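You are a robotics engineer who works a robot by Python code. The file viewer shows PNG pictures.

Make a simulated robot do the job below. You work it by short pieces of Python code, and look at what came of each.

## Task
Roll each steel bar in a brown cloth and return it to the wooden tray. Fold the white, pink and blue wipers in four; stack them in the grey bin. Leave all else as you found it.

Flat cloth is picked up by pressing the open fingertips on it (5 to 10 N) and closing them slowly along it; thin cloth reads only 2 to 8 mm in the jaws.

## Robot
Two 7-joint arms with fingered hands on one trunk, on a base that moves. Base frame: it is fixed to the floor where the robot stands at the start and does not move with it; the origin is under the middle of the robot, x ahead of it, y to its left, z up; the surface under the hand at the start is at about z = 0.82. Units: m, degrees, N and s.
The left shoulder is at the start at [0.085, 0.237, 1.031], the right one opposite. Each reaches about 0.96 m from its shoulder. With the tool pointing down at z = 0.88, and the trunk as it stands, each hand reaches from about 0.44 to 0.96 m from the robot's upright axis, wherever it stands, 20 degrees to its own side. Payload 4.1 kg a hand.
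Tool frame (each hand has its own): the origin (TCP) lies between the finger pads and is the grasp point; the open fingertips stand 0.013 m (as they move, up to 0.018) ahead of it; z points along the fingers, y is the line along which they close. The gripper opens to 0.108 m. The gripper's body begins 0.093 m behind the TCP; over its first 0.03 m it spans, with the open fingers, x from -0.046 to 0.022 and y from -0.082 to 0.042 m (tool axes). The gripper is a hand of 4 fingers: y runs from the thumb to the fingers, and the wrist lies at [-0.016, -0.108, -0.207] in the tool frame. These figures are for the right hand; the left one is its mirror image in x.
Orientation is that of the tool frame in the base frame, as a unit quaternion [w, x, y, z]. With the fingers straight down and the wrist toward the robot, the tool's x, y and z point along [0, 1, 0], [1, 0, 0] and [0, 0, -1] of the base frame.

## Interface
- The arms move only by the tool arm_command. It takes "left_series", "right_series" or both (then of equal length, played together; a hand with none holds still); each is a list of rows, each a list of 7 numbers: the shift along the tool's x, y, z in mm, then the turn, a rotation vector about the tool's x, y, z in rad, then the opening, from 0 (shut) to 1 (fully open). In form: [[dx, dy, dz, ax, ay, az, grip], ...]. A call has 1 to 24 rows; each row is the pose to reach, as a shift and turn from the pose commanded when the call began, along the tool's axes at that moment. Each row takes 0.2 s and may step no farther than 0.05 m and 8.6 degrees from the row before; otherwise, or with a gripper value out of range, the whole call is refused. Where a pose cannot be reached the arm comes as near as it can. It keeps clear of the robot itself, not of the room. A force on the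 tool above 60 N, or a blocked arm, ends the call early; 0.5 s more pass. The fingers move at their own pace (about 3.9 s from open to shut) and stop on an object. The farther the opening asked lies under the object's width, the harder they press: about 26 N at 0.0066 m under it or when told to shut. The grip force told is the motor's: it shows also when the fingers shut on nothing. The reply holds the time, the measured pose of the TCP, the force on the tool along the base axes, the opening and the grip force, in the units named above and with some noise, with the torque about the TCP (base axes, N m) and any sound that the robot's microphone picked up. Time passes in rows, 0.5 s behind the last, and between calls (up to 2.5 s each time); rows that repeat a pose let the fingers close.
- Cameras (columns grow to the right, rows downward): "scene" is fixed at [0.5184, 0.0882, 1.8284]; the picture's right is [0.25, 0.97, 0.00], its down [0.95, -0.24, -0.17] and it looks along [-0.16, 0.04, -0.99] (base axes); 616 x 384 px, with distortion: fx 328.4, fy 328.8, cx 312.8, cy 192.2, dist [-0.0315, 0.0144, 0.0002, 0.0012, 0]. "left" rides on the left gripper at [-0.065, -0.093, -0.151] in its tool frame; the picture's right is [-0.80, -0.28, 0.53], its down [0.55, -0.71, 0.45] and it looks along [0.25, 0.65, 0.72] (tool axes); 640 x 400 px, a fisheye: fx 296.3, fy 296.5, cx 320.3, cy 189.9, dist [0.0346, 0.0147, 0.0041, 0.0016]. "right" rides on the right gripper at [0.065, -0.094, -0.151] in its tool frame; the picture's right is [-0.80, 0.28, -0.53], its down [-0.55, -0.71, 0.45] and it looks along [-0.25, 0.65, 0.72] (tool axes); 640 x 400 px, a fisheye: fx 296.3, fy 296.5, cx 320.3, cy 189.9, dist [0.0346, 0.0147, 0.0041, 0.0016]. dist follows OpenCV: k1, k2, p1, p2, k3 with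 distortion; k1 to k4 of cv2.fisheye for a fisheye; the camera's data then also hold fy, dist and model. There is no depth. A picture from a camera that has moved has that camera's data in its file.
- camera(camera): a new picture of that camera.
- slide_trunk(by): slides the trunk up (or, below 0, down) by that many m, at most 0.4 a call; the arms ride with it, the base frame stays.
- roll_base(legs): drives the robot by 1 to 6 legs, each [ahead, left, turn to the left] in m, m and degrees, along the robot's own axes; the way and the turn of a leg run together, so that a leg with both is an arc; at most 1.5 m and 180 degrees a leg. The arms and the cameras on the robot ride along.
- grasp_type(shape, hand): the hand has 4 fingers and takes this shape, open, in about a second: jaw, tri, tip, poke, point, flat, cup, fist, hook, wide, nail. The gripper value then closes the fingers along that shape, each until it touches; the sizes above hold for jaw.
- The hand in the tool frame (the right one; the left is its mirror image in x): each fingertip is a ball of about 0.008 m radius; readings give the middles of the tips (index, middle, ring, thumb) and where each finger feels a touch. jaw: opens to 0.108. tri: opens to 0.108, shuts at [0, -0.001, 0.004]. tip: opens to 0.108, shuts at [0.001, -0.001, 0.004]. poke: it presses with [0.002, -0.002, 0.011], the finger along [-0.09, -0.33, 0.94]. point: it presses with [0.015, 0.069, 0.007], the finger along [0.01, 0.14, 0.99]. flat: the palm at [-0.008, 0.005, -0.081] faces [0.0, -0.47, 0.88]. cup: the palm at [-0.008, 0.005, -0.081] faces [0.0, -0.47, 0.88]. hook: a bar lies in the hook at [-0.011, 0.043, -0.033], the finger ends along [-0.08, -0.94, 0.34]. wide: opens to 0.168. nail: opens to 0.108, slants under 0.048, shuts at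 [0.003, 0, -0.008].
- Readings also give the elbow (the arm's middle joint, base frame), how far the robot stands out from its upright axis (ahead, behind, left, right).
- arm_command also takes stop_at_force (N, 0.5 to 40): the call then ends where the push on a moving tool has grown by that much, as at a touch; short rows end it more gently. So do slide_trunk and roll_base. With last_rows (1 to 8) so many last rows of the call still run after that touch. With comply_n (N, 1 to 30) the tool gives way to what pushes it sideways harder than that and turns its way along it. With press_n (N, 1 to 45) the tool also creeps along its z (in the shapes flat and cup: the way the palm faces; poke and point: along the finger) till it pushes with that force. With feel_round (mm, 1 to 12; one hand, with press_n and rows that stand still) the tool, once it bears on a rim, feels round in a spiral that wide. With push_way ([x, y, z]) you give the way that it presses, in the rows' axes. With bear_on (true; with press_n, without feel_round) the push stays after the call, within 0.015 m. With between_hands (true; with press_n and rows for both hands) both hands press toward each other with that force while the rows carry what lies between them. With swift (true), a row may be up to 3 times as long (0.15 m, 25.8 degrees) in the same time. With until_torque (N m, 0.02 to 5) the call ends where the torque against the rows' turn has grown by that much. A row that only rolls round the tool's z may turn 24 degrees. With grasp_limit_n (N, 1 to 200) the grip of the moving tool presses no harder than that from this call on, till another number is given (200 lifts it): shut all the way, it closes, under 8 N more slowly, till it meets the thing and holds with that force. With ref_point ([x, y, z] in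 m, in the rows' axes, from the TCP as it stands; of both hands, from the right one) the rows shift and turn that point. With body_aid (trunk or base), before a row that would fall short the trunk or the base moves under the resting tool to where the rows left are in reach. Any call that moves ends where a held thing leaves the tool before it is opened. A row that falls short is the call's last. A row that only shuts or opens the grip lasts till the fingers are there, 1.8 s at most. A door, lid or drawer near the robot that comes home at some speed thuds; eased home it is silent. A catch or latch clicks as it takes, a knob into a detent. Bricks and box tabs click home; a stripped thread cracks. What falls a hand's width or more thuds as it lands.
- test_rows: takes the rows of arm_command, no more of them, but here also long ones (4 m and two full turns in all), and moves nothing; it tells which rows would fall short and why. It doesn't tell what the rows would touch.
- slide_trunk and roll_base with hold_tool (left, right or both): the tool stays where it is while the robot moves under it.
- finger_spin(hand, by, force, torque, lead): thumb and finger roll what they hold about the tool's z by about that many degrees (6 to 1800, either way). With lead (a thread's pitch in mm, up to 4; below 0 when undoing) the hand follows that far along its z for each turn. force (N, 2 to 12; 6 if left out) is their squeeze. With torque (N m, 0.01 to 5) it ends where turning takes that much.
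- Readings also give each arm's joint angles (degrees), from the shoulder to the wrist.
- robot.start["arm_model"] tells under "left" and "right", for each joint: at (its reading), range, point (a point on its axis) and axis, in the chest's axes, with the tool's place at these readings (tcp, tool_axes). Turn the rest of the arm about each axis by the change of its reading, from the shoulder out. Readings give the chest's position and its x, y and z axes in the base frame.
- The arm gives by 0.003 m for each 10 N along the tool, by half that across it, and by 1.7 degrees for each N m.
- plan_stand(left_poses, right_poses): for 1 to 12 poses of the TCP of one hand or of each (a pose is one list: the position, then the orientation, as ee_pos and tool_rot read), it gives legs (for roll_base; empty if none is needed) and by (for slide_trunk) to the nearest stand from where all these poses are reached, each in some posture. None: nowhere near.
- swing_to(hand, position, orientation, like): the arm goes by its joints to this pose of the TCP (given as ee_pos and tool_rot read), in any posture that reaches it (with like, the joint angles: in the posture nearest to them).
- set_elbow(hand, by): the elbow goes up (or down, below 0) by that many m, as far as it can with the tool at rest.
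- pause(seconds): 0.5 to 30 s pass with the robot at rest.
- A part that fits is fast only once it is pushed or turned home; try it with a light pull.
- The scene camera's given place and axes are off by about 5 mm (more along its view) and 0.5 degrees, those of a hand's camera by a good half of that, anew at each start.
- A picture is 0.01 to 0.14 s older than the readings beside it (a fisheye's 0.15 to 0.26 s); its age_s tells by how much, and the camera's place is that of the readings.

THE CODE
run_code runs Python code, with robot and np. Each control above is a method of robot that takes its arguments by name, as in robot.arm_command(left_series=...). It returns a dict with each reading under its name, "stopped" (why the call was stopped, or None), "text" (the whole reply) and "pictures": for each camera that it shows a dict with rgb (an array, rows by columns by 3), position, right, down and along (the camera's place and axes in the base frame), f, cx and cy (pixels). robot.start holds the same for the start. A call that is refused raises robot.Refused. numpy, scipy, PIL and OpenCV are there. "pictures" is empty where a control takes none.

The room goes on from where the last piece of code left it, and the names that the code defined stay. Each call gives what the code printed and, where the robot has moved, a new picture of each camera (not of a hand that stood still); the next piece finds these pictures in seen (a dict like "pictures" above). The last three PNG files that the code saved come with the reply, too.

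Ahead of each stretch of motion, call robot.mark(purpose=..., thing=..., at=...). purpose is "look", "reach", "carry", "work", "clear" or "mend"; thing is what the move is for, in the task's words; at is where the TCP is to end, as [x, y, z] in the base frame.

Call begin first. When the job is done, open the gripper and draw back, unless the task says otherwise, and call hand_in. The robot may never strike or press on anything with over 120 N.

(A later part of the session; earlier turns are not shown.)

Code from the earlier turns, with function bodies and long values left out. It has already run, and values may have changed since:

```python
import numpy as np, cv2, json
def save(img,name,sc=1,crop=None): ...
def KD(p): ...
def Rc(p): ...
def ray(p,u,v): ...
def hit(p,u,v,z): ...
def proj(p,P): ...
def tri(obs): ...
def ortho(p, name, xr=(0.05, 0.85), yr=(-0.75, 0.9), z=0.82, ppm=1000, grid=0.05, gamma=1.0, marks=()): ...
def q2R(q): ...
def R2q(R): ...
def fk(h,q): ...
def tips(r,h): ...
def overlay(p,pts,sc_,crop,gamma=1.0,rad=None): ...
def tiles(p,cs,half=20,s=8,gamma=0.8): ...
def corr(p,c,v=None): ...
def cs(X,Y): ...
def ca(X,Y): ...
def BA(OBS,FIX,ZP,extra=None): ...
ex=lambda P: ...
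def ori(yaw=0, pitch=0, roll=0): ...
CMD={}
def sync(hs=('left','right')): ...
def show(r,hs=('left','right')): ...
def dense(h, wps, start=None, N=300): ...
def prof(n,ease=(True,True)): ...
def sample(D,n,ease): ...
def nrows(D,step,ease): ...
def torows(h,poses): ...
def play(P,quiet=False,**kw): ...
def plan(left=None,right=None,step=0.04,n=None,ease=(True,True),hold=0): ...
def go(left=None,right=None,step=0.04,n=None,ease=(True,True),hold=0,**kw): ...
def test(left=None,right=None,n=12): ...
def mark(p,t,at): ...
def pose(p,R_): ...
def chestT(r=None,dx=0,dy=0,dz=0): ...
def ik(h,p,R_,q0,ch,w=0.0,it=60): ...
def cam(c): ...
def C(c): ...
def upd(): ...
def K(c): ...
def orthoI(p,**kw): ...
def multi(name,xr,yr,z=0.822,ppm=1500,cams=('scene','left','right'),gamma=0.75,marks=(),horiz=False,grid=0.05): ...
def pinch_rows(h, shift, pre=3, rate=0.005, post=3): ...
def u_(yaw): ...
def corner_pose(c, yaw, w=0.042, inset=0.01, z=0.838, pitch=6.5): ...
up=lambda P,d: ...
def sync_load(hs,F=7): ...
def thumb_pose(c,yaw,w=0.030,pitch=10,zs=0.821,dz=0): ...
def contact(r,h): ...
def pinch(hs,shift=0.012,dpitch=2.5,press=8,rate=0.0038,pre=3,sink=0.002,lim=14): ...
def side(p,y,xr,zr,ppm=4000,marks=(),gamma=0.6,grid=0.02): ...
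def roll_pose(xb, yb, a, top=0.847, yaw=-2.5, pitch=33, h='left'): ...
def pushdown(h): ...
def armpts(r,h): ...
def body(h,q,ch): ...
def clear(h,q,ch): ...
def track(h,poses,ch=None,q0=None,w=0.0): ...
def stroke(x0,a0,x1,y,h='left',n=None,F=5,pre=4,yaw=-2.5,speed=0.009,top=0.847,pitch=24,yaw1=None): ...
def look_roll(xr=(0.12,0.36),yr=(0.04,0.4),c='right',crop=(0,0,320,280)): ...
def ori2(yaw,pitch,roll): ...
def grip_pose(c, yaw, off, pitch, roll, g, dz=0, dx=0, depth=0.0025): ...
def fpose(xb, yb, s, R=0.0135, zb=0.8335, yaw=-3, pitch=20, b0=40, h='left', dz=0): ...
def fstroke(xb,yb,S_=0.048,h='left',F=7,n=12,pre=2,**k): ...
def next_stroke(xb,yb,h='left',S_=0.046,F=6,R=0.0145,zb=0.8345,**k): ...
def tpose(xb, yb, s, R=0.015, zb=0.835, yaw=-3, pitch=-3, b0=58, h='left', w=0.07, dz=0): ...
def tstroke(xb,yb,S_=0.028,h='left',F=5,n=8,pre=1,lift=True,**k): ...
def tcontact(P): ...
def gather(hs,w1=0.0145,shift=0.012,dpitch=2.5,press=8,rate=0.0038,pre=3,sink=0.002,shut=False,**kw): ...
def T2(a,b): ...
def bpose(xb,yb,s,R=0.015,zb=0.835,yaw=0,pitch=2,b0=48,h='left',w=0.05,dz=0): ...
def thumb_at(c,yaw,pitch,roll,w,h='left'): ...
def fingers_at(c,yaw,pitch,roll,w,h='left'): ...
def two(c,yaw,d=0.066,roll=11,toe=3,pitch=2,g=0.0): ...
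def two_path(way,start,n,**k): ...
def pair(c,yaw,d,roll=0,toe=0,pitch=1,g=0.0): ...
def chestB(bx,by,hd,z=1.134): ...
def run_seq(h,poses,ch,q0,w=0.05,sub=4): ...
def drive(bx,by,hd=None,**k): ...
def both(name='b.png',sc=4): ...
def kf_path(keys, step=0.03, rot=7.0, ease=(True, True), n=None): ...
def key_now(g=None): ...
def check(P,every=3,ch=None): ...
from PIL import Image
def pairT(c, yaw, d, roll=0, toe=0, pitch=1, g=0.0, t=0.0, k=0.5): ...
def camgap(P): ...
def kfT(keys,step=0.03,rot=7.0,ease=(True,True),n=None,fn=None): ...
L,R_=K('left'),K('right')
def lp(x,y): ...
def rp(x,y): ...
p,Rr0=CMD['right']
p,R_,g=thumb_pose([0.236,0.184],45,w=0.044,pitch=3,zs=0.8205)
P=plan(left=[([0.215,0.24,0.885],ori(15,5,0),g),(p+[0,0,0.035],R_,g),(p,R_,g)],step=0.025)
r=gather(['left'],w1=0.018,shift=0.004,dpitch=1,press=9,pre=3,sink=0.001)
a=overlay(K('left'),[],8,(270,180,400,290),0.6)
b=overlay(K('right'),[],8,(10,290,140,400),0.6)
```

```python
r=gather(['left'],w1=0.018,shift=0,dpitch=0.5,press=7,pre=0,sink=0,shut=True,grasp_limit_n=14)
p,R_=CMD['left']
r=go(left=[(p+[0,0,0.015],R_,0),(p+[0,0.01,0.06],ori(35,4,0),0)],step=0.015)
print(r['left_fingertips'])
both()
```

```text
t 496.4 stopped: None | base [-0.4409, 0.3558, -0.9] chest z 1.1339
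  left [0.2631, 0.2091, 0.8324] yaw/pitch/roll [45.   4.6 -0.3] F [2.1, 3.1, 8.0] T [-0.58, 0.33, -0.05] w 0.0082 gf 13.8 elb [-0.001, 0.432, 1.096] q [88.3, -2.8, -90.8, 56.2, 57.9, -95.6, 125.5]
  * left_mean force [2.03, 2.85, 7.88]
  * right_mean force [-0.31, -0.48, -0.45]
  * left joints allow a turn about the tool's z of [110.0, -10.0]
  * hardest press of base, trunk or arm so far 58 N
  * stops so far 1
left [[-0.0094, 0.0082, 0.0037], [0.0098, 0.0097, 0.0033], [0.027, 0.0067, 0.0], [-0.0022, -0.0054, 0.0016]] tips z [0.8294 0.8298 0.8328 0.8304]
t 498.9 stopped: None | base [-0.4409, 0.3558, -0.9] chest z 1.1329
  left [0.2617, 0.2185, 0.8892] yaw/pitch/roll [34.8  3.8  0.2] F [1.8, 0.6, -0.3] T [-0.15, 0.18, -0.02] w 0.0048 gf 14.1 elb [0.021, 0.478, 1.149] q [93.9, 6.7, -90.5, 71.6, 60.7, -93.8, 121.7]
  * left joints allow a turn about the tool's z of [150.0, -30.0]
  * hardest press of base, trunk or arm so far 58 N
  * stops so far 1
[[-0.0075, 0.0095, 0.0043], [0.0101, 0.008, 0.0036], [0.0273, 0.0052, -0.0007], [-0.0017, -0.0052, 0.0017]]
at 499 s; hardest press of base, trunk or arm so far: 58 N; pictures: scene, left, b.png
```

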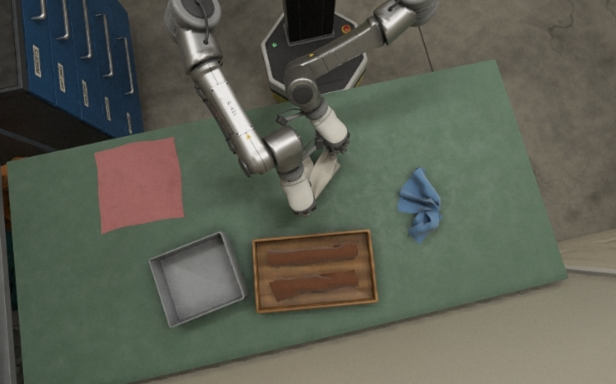

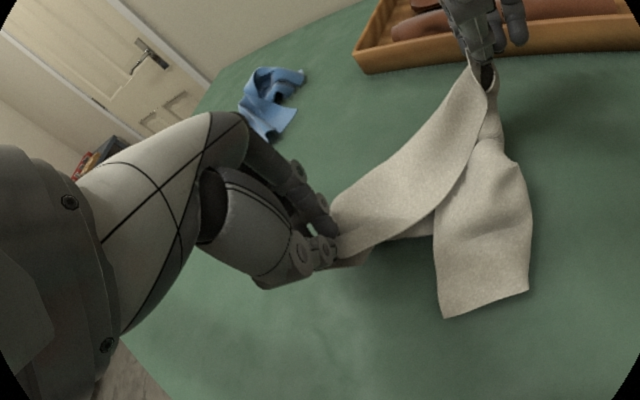

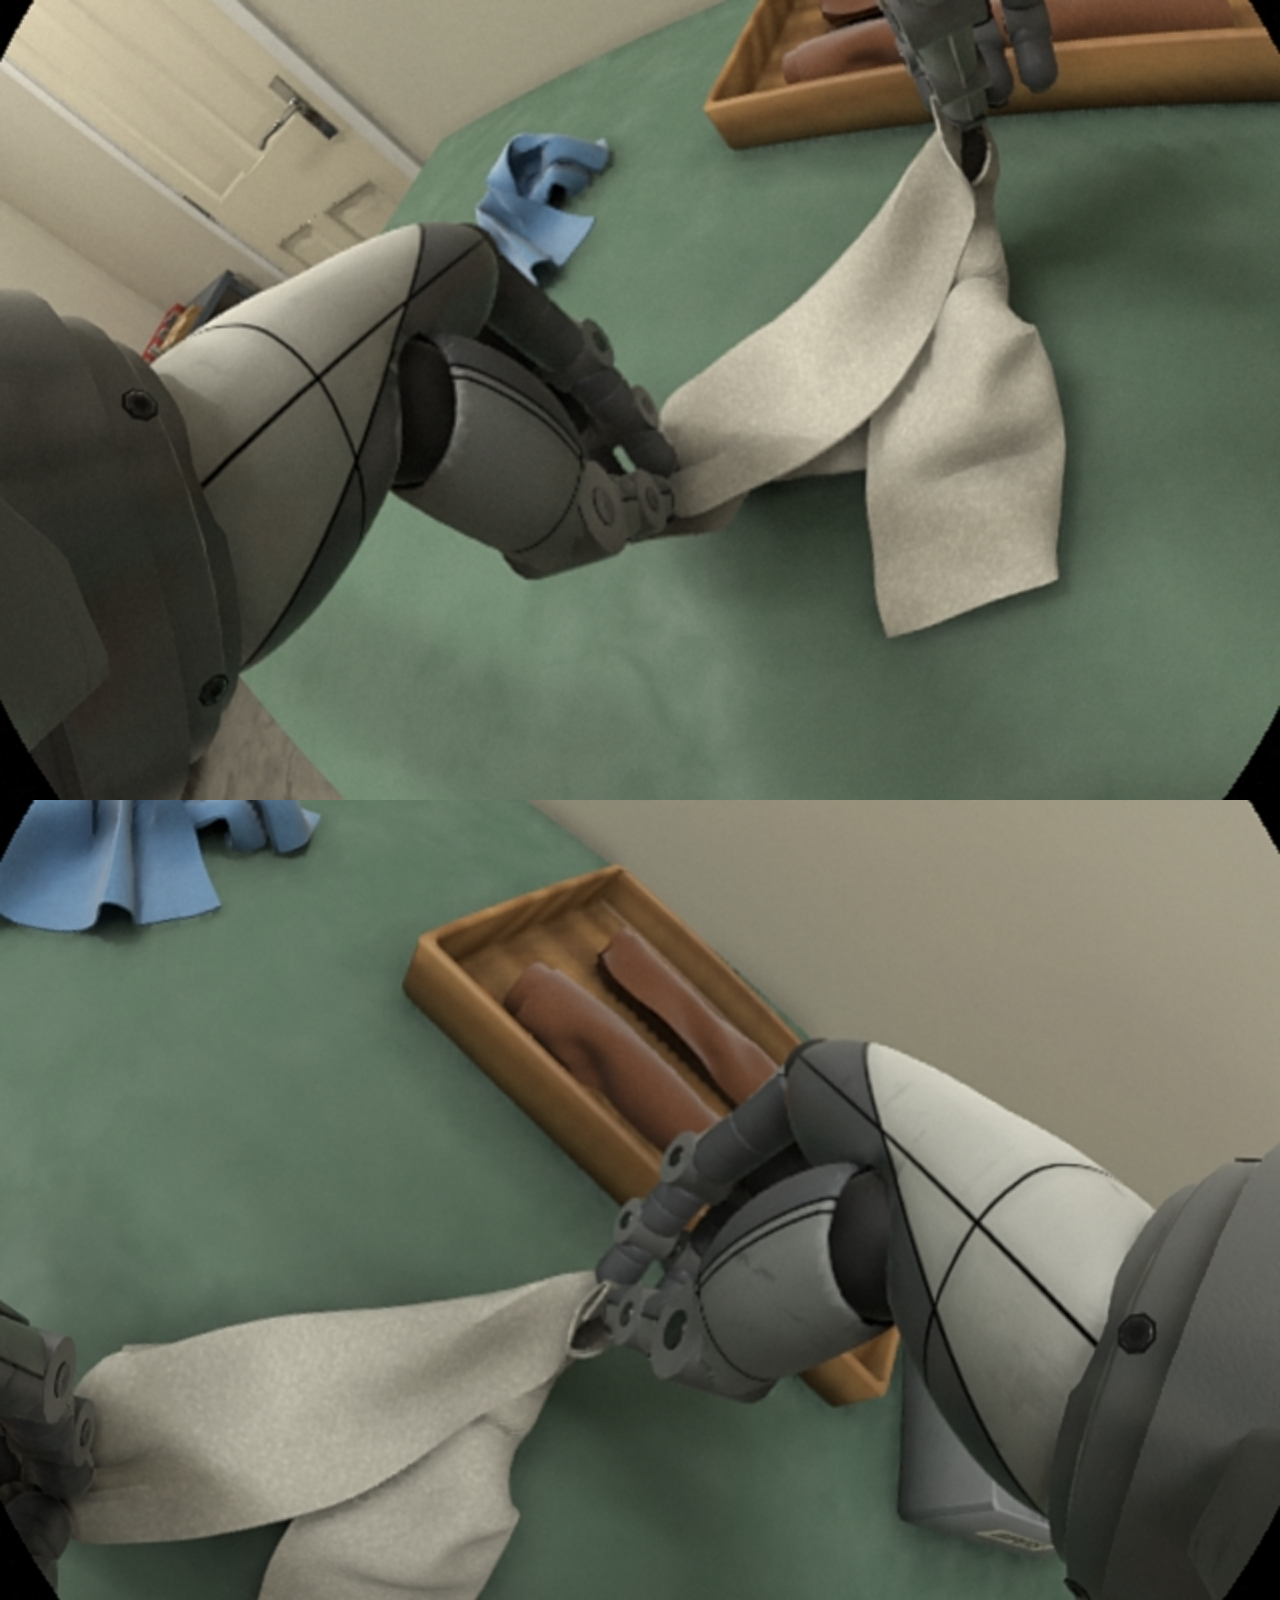

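```python
def two(c,yaw,d,yl,yr,pitch=0,g=0):
    c=np.array(c,float); v=u_(yaw+90)
    return (c+v*d,ori(yl,pitch,0),g),(c-v*d,ori(yr,pitch,0),g)
Ks=[two([0.35,0.18,0.97],40,0.089,25,2,2),two([0.38,0.20,1.045],20,0.090,12,0,1),two([0.395,0.21,1.10],4,0.091,2,0,0)]
P=plan(left=[k[0] for k in Ks],right=[k[1] for k in Ks],step=0.025)
print(len(P['left']),camgap(P)); check(P)
mark('mend','white wiper',Ks[-1][1][0])
r=play(P)
```

```text
13 0.045570822994064765
left err 0.0000 margin [(23, 5), (27, 5), (34, 5), (38, 3), (35, 3)] clear 0.212 [105.  21. -81.  55.  75. -73.  63.]
right err 0.0000 margin [(13, 6), (14, 6), (12, 6), (11, 6), (11, 6)] clear 0.233 [ 101.   47.  -86.   45.  -85.   63. -161.]
t 502.9 stopped: None | base [-0.4409, 0.3558, -0.9] chest z 1.1338
  left [0.3882, 0.3003, 1.0974] yaw/pitch/roll [ 1.9 -0.1  0.2] F [1.8, 2.1, -0.4] T [-0.34, 0.23, -0.16] w 0.0047 gf 13.1 elb [0.022, 0.542, 1.251] q [104.0, 20.3, -79.9, 55.5, 72.9, -74.1, 62.9]
  right [0.4017, 0.1185, 1.0999] yaw/pitch/roll [ 0.2 -0.  -0.3] F [-0.8, -0.2, -1.3] T [0.25, -0.34, 0.05] w 0.0042 gf 13.5 elb [-0.024, -0.013, 1.3] q [107.0, 47.5, -105.2, 45.7, -69.2, 55.5, -162.7]
  * left joints allow a turn about the tool's z of [50.0, -20.0]
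  * right joints allow a turn about the tool's z of [60.0, 0.0]
  * hardest press of base, trunk or arm so far 58 N
  * stops so far 1
at 503 s; hardest press of base, trunk or arm so far: 58 N; pictures: scene, right, left
```

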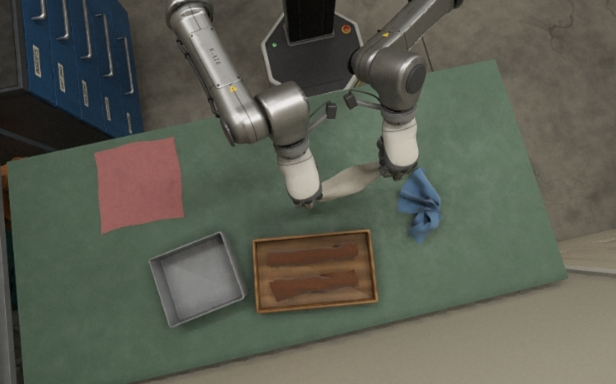

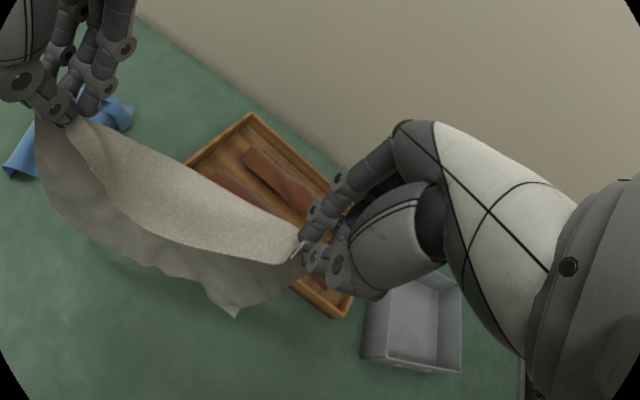

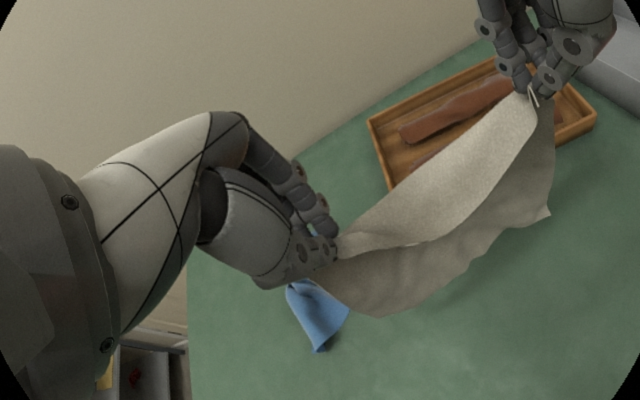

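```python
Ks=[two([0.385,0.21,1.06],4,0.091,2,0,0),two([0.33,0.215,1.0],3,0.092,2,0,0),two([0.25,0.22,0.92],2,0.093,2,0,-3),two([0.18,0.225,0.868],2,0.094,2,0,-8),two([0.135,0.228,0.846],2,0.096,2,0,-12)]
P=plan(left=[k[0] for k in Ks],right=[k[1] for k in Ks],step=0.02)
print(len(P['left']),camgap(P)); check(P)
mark('mend','white wiper',Ks[-1][1][0])
r=play(P)
for c in seen: pass
both(); multi('m.png',(0.06,0.44),(0.04,0.42),z=0.823,ppm=1400,horiz=True)
```

```text
21 0.049218302121778516
left err 0.0000 margin [(40, 5), (41, 5), (40, 5), (38, 5), (37, 5), (33, 3), (28, 3), (28, 3)] clear 0.171 [ 84.  34. -89. 116.  57. -81. 107.]
right err 0.0000 margin [(12, 6), (21, 6), (32, 6), (38, 7), (39, 7), (40, 7), (38, 3), (38, 3)] clear 0.171 [  87.   66.  -95.  106. -109.   56. -114.]
t 509.6 stopped: None | base [-0.441, 0.3558, -0.9] chest z 1.1342
  left [0.1302, 0.3239, 0.8449] yaw/pitch/roll [  1.9 -12.3   0.3] F [2.7, 2.3, -1.2] T [-0.47, 0.31, -0.14] w 0.0026 gf 13.7 elb [0.027, 0.673, 1.137] q [83.5, 34.2, -88.9, 115.4, 56.7, -81.2, 106.4]
  right [0.1379, 0.1321, 0.8466] yaw/pitch/roll [  0.2 -12.3   0.1] F [0.1, -0.3, -1.8] T [0.22, 0.05, 0.06] w 0.0041 gf 14.0 elb [-0.065, -0.088, 1.298] q [106.6, 59.5, -123.7, 104.7, -102.2, 39.1, -107.8]
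  * left joints allow a turn about the tool's z of [240.0, -50.0]
  * right joints allow a turn about the tool's z of [320.0, -20.0]
  * hardest press of base, trunk or arm so far 58 N
  * stops so far 1
at 510 s; hardest press of base, trunk or arm so far: 58 N; pictures: scene, right, left, b.png, m.png
```

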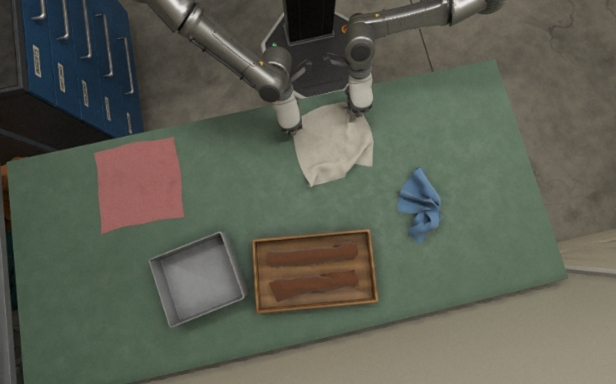

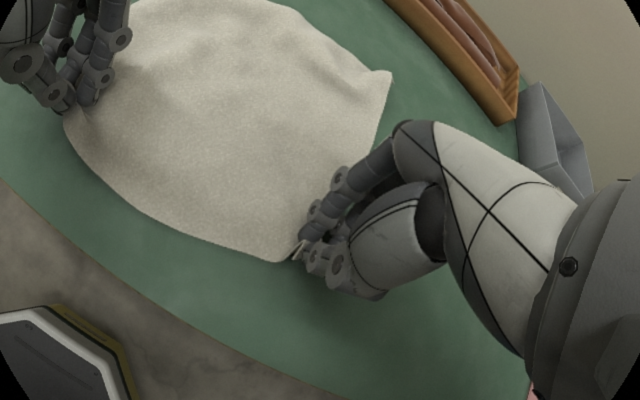

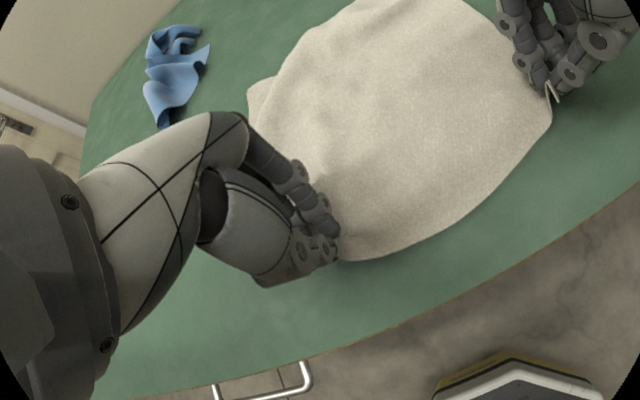

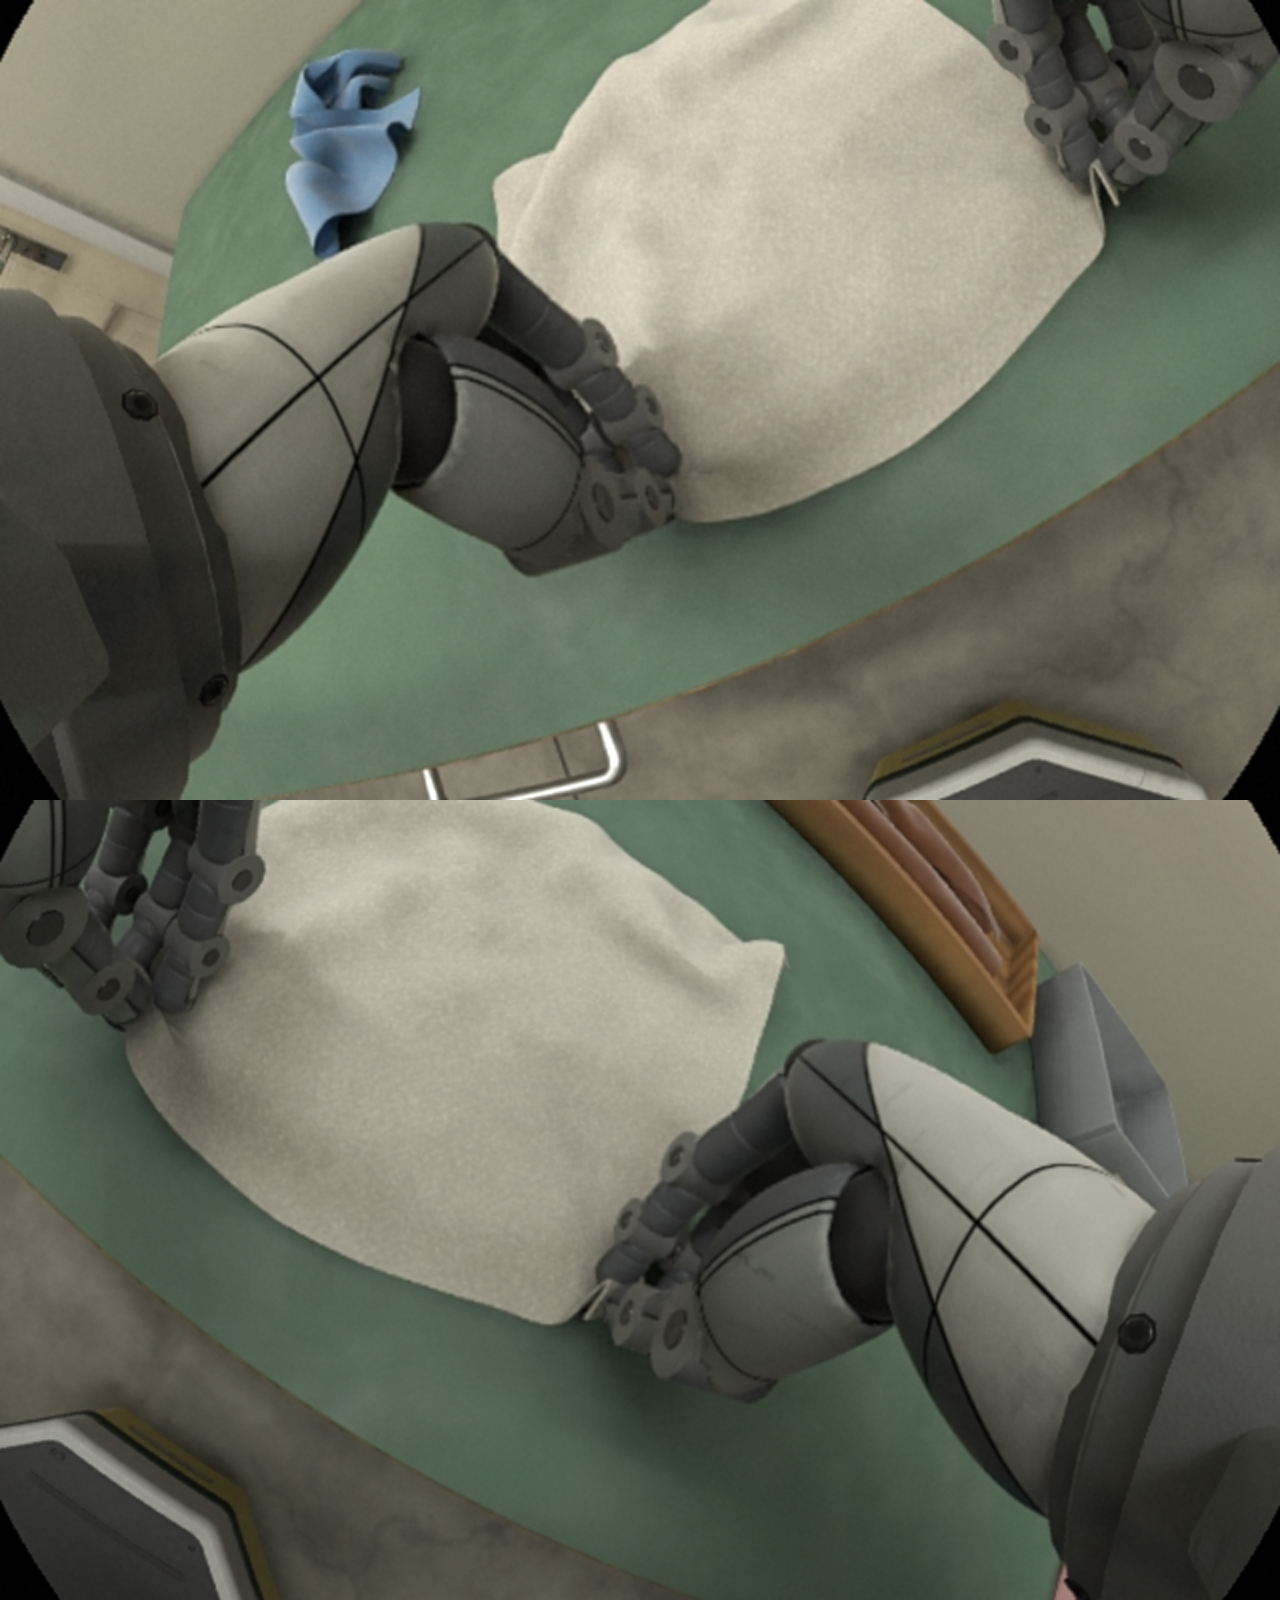

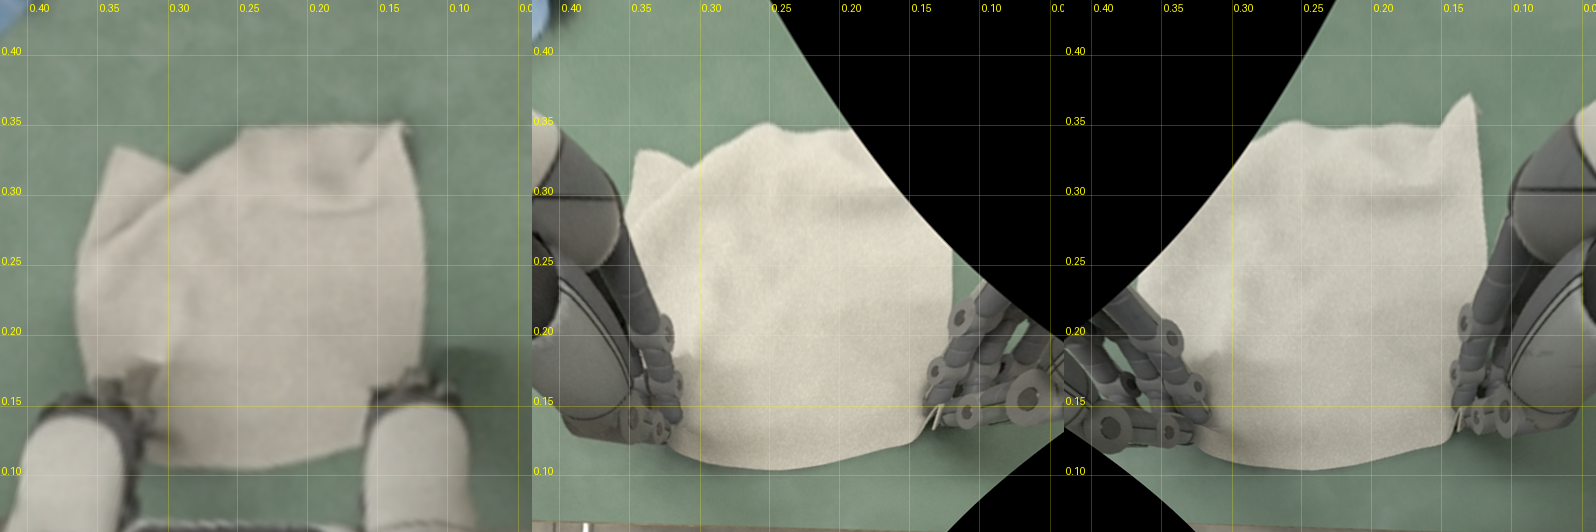

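```python
Ks=[two([0.105,0.217,0.852],2,0.097,2,0,-12),two([0.075,0.203,0.846],2,0.099,2,0,-12)]
P=plan(left=[k[0] for k in Ks],right=[k[1] for k in Ks],step=0.014)
print(len(P['left']),camgap(P)); check(P)
mark('mend','white wiper',Ks[-1][1][0])
r=play(P)
both(); multi('m.png',(0.02,0.40),(0.02,0.40),z=0.823,ppm=1400,horiz=True)
```

```text
7 0.06018959817016333
left err 0.0000 margin [(25, 3), (21, 3), (21, 3)] clear 0.174 [ 86.  31. -91. 123.  56. -85. 117.]
right err 0.0000 margin [(28, 2), (28, 3), (27, 3)] clear 0.174 [  93.   73. -105.  117. -112.   52. -107.]
t 511.6 stopped: None | base [-0.4409, 0.3558, -0.9] chest z 1.1328
  left [0.0698, 0.3018, 0.8454] yaw/pitch/roll [  1.9 -12.3   0.3] F [2.5, 3.9, -0.2] T [-0.66, 0.42, -0.19] w 0.0 gf 13.9 elb [0.031, 0.653, 1.134] q [84.2, 31.1, -89.5, 123.0, 56.0, -86.6, 115.8]
  right [0.0783, 0.1037, 0.8458] yaw/pitch/roll [  0.2 -12.3   0.1] F [-1.4, 0.5, -0.9] T [-0.02, -0.36, 0.11] w 0.0041 gf 13.9 elb [-0.101, -0.13, 1.297] q [106.3, 67.8, -122.9, 116.4, -111.2, 42.6, -101.7]
  * left joints allow a turn about the tool's z of [260.0, -70.0]
  * right joints allow a turn about the tool's z of [320.0, -20.0]
  * hardest press of base, trunk or arm so far 58 N
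  * stops so far 1
at 512 s; hardest press of base, trunk or arm so far: 58 N; pictures: scene, right, left, b.png, m.png
```

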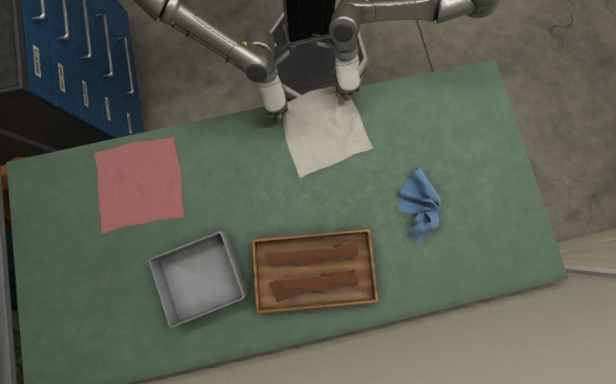

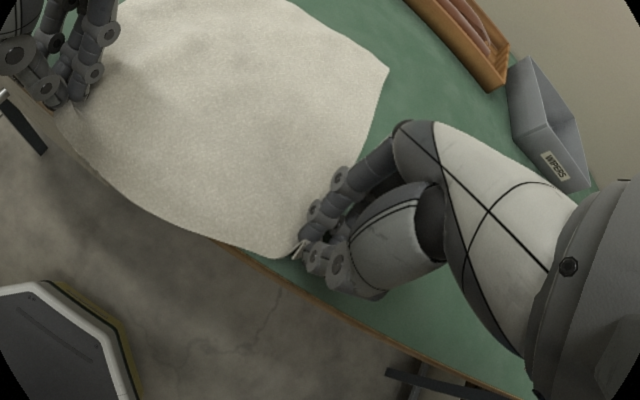

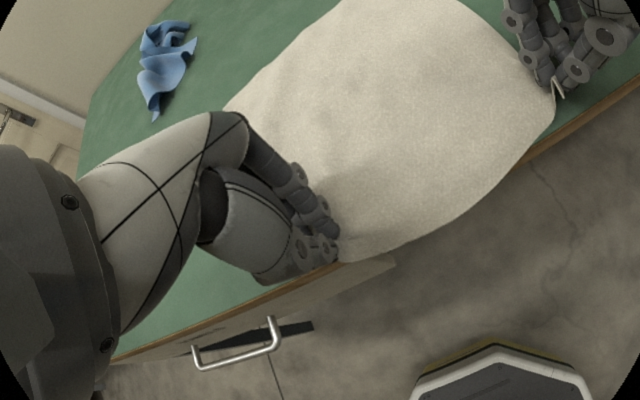

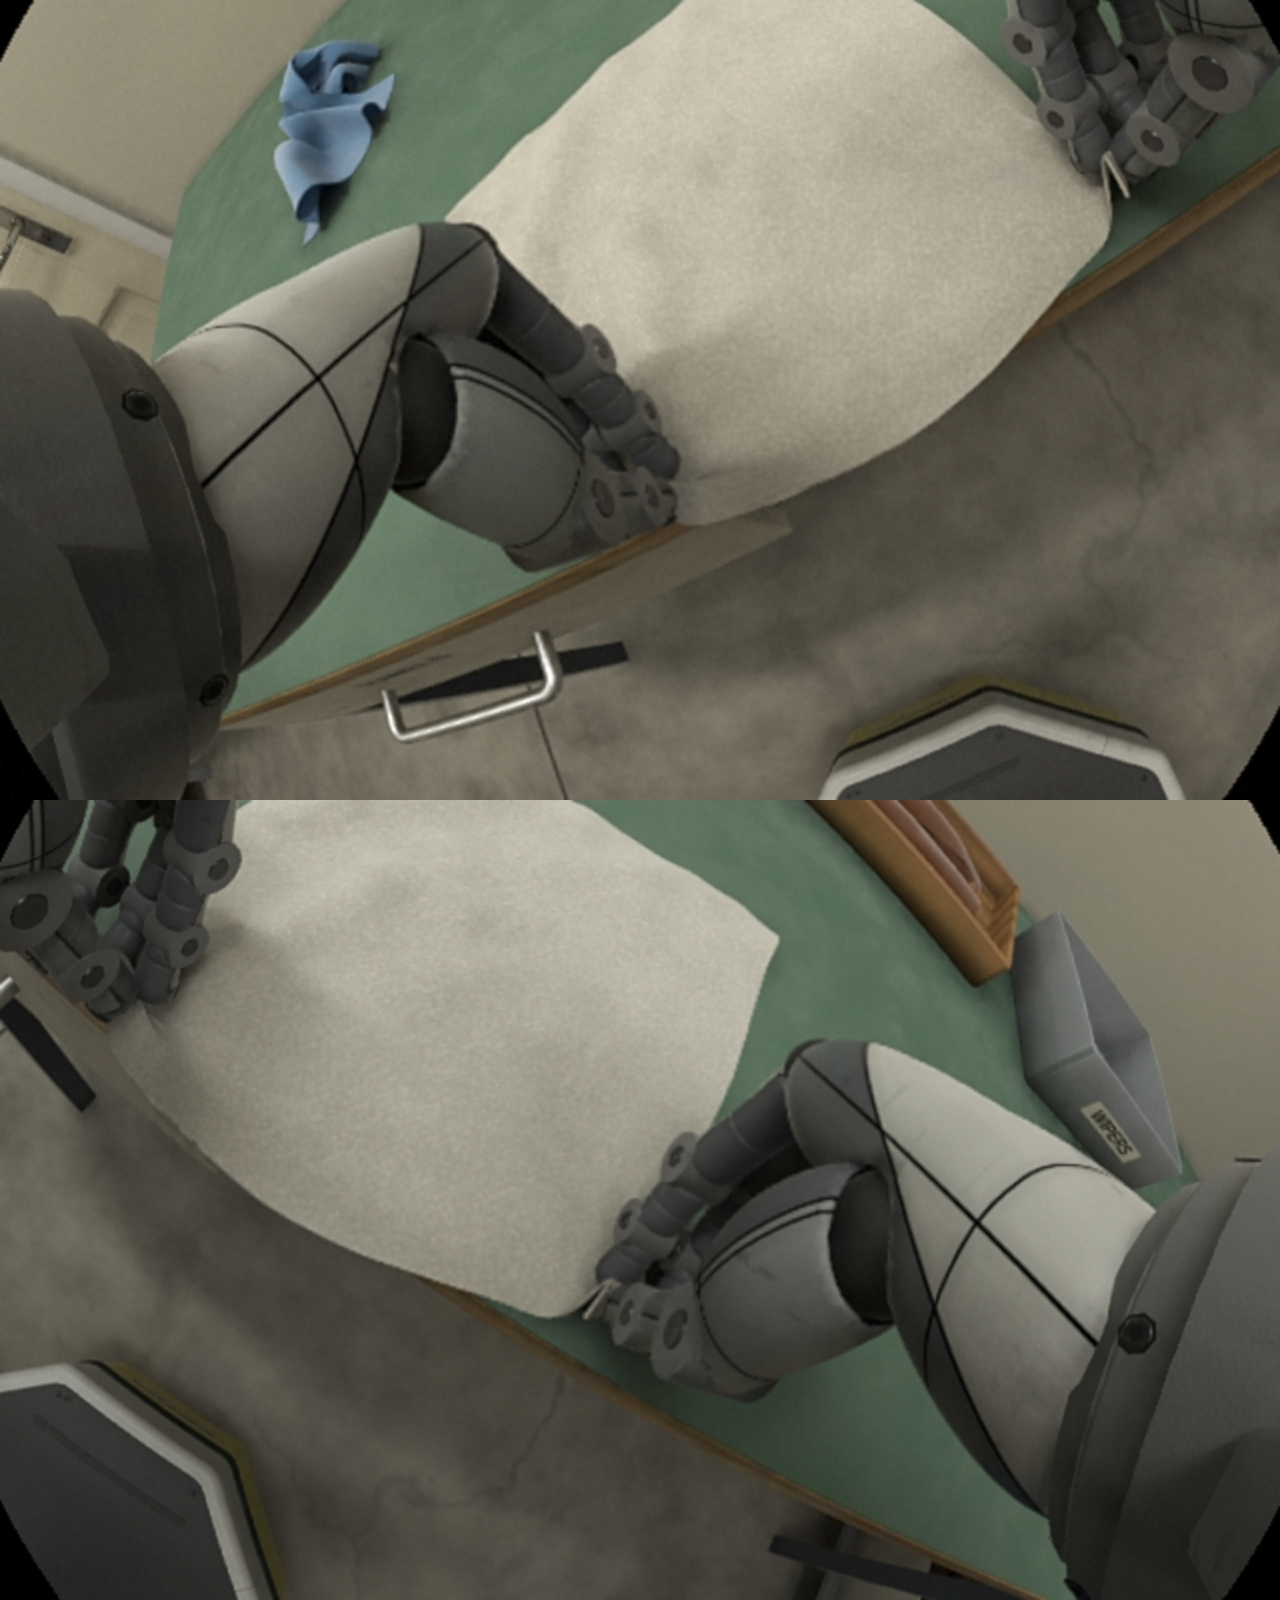

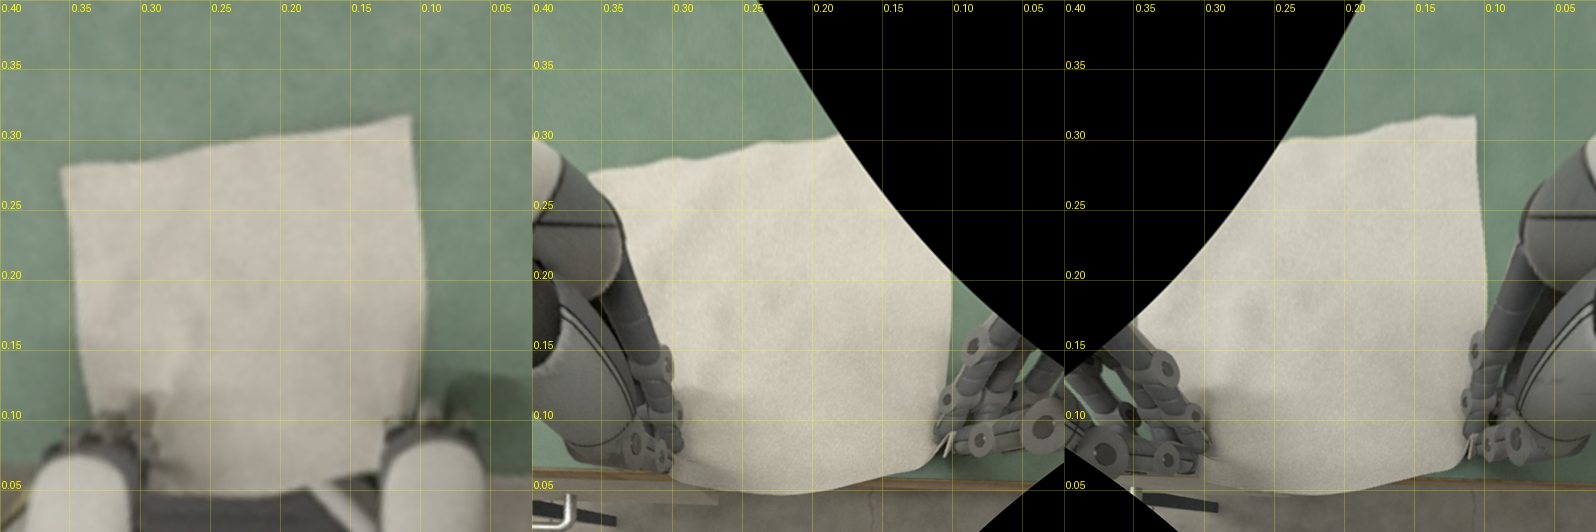

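```python
Ks=[two([0.070,0.203,0.845],2,0.101,2,0,-12,0.14),two([0.063,0.203,0.848],2,0.104,2,0,-10,0.28),two([0.066,0.203,0.875],2,0.106,2,0,-6,0.38),two([0.12,0.21,0.895],4,0.105,4,4,-2,0.5),two([0.172,0.218,0.885],6,0.104,6,6,0.8,0.61)]
P=plan(left=[k[0] for k in Ks],right=[k[1] for k in Ks],step=0.025)
print(len(P['left']),camgap(P)); check(P)
mark('reach','white wiper',Ks[-1][1][0])
r=play(P)
both(); multi('m.png',(0.0,0.38),(0.03,0.41),z=0.823,ppm=1400,horiz=True)
```

```text
9 0.07272146373336866
left err 0.0000 margin [(15, 3), (18, 3), (24, 3), (27, 3)] clear 0.188 [ 89.  34. -93. 117.  49. -85. 116.]
right err 0.0000 margin [(20, 3), (25, 3), (33, 7), (34, 7)] clear 0.188 [  92.   70.  -99.  107. -117.   46. -115.]
t 514.0 stopped: None | base [-0.441, 0.3558, -0.9] chest z 1.1339
  left [0.1599, 0.3208, 0.8841] yaw/pitch/roll [5.9 0.6 0.2] F [0.5, 1.6, -0.1] T [-0.3, -0.05, -0.17] w 0.0547 gf 0.0 elb [0.029, 0.663, 1.154] q [86.5, 33.5, -90.5, 116.9, 47.4, -87.4, 114.0]
  right [0.1823, 0.1144, 0.8854] yaw/pitch/roll [6.  1.  0.1] F [-0.6, -0.5, -0.5] T [-0.09, -0.14, -0.06] w 0.0576 gf 0.0 elb [-0.091, -0.118, 1.301] q [106.5, 65.6, -119.0, 106.8, -117.3, 36.4, -105.3]
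  * left joints allow a turn about the tool's z of [80.0, -70.0]
  * right joints allow a turn about the tool's z of [330.0, -10.0]
  * hardest press of base, trunk or arm so far 58 N
  * stops so far 1
at 514 s; hardest press of base, trunk or arm so far: 58 N; pictures: scene, right, left, b.png, m.png
```

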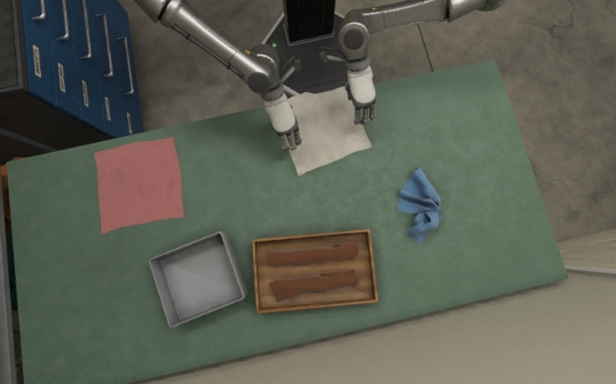

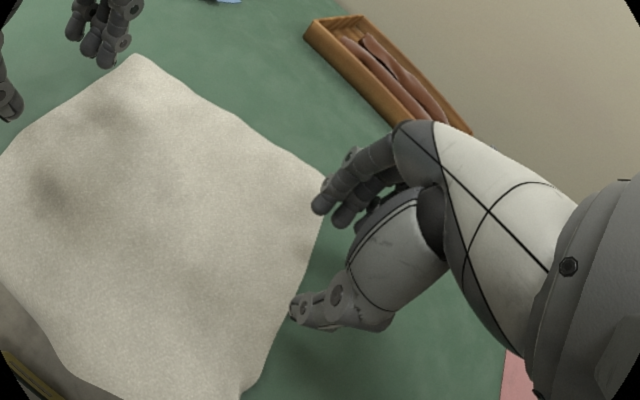

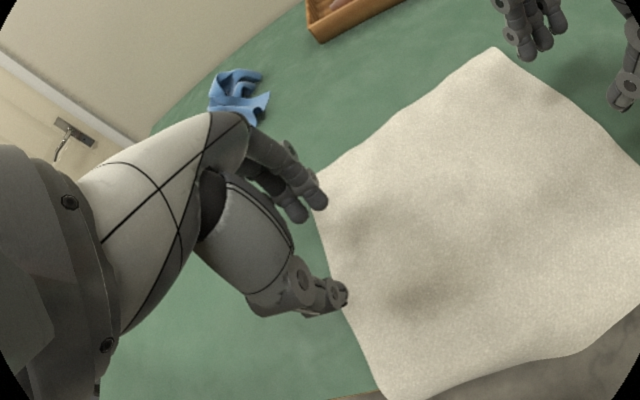

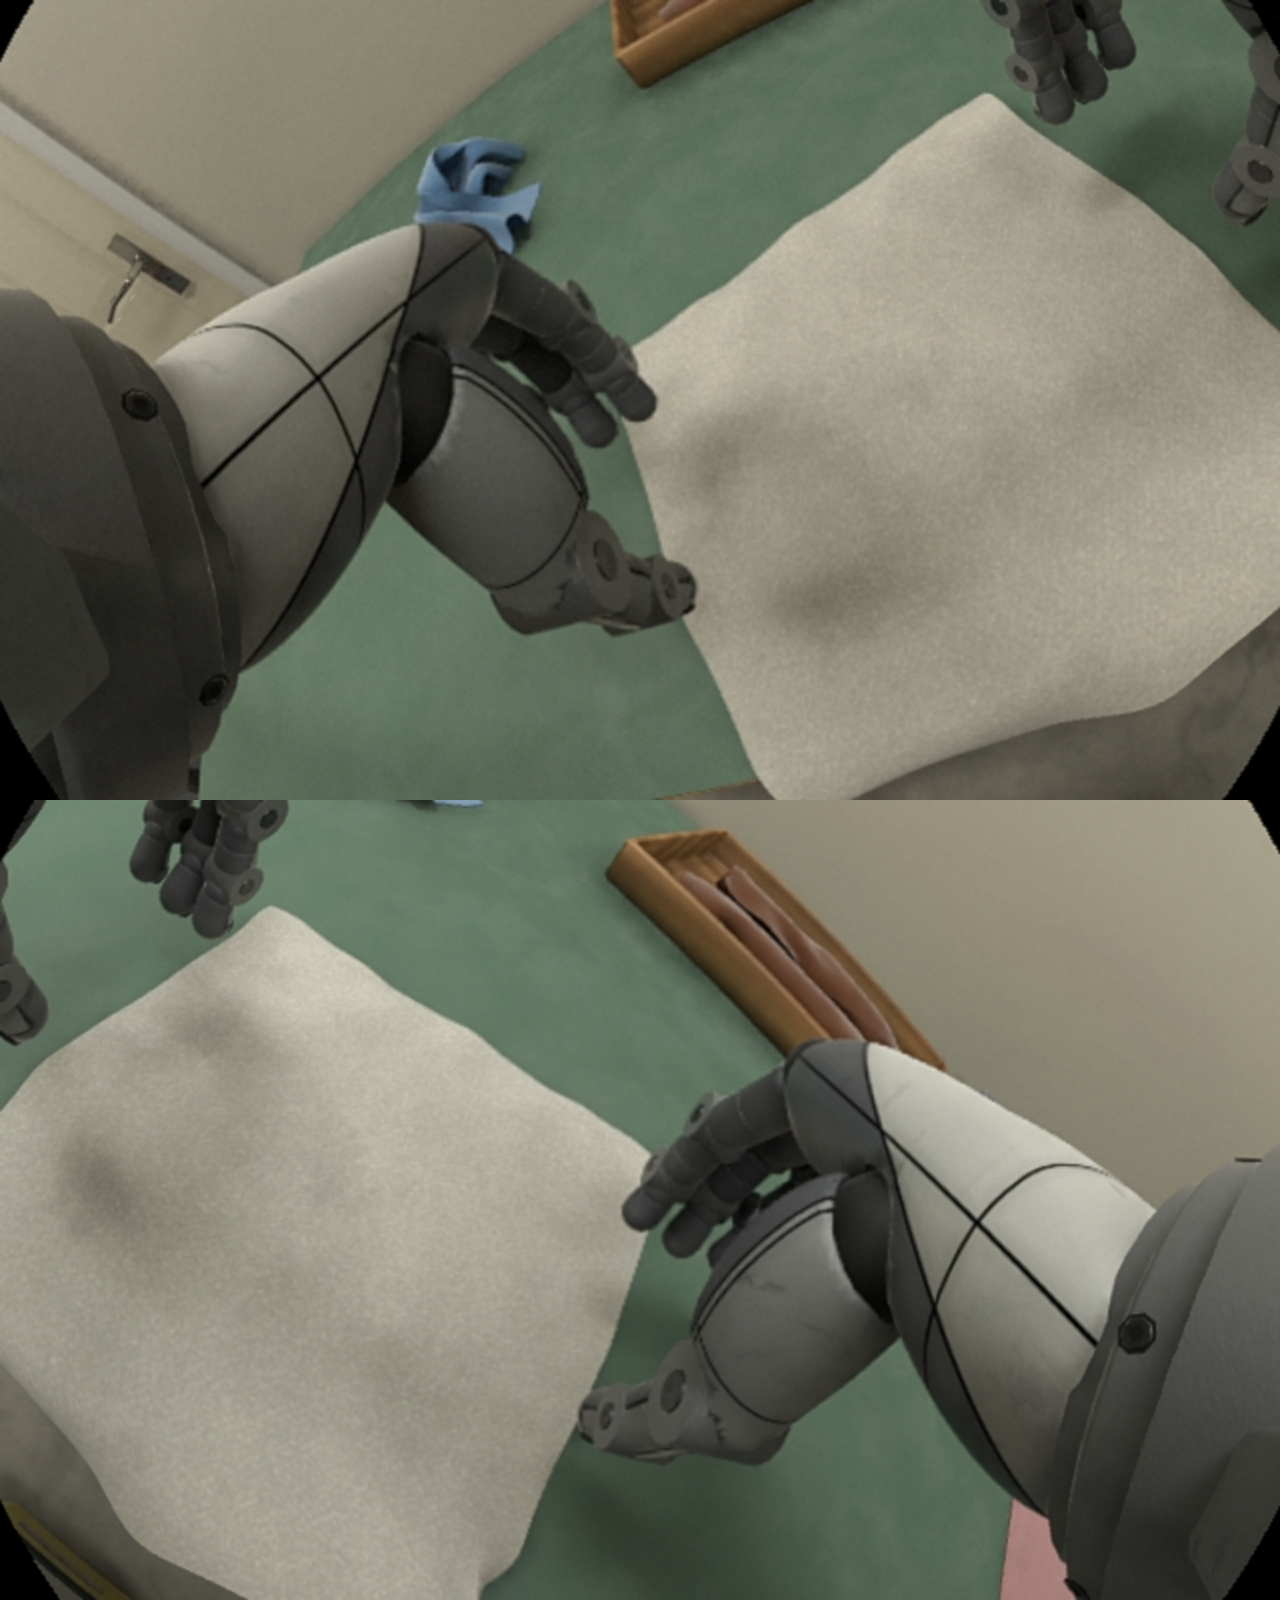

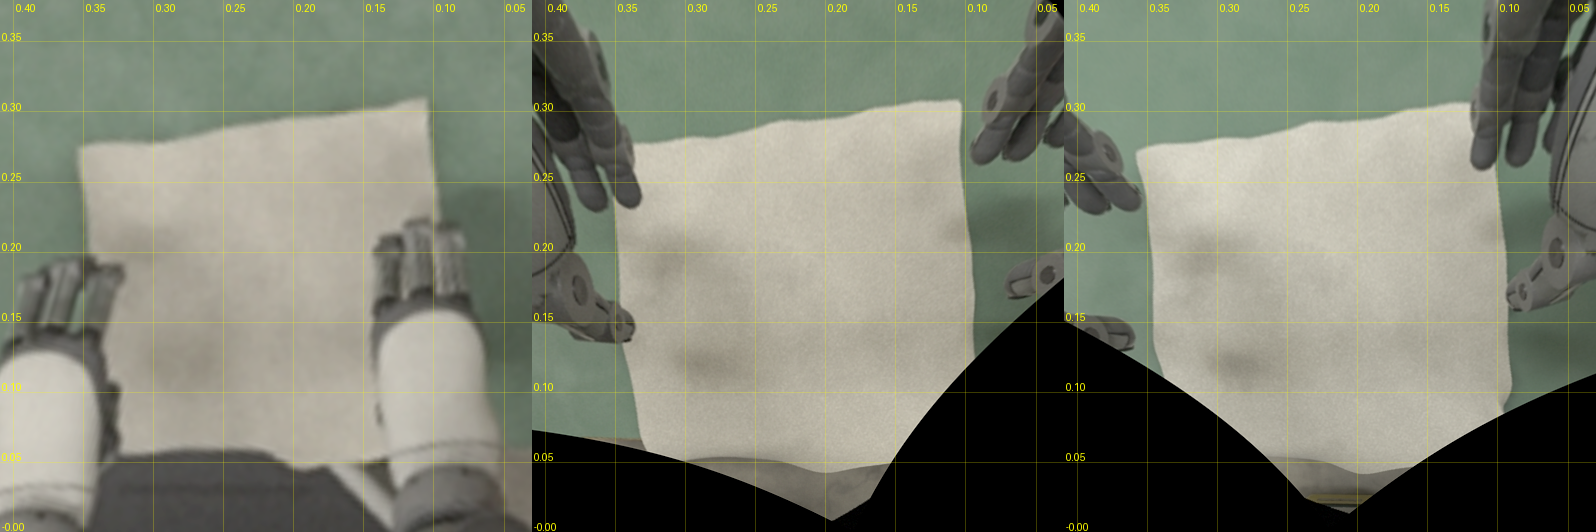

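```python
l,r_=pair([0.163,0.2195,0.8345],8,0.103,0,0,0.8,0.066/0.108)
mark('reach','white wiper',r_[0])
r=go(left=[l],right=[r_],step=0.022)
hs=['left','right']
mark('work','white wiper',r_[0])
r=gather(hs,w1=0.018,shift=-0.009,dpitch=1.4,press=10,pre=3,sink=0.001)
both()
```

```text
t 515.2 stopped: None | base [-0.4409, 0.3558, -0.9] chest z 1.1341
  left [0.1475, 0.3214, 0.8337] yaw/pitch/roll [7.9 0.5 0.5] F [1.7, 2.7, 0.9] T [-0.54, 0.24, -0.16] w 0.0656 gf 0.1 elb [0.029, 0.655, 1.123] q [82.8, 30.9, -94.4, 115.9, 42.6, -87.8, 118.7]
  right [0.177, 0.117, 0.8346] yaw/pitch/roll [7.9 0.7 0.2] F [-1.3, -0.5, -0.5] T [0.09, -0.28, -0.02] w 0.0676 gf 0.0 elb [-0.074, -0.114, 1.27] q [100.4, 63.0, -117.9, 106.6, -126.3, 35.3, -99.2]
  * left joints allow a turn about the tool's z of [80.0, -70.0]
  * right joints allow a turn about the tool's z of [330.0, -20.0]
  * hardest press of base, trunk or arm so far 58 N
  * stops so far 1
t 519.0 stopped: None | base [-0.4409, 0.3558, -0.9] chest z 1.1342
  left [0.1397, 0.3204, 0.831] yaw/pitch/roll [ 7.9  2.7 -0.4] F [4.8, 3.6, 12.8] T [-0.46, 0.13, -0.15] w 0.0169 gf 6.9 elb [0.029, 0.654, 1.114] q [81.8, 30.4, -95.3, 117.3, 39.2, -89.5, 120.9]
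  right [0.1694, 0.1174, 0.8312] yaw/pitch/roll [ 8.2  2.3 -0.1] F [1.2, 0.1, 10.8] T [0.02, -0.4, -0.12] w 0.0197 gf 11.9 elb [-0.077, -0.121, 1.262] q [98.6, 64.0, -115.9, 109.1, -131.5, 37.3, -95.9]
  * left joints allow a turn about the tool's z of [100.0, -60.0]
  * right joints allow a turn about the tool's z of [320.0, -30.0]
  * hardest press of base, trunk or arm so far 58 N
  * stops so far 1
left [[-0.0077, 0.0117, 0.0031], [0.0101, 0.0162, 0.0017], [0.0266, 0.0131, -0.0001], [-0.0012, -0.0044, 0.0]] tips z [0.8285 0.83   0.8315 0.8308]
right [[0.0086, 0.0119, 0.002], [-0.0099, 0.0158, 0.0024], [-0.0285, 0.0148, 0.0004], [0.0028, -0.0051, -0.0015]] tips z [0.8297 0.8295 0.8315 0.8325]
at 519 s; hardest press of base, trunk or arm so far: 58 N; pictures: scene, right, left, b.png
```

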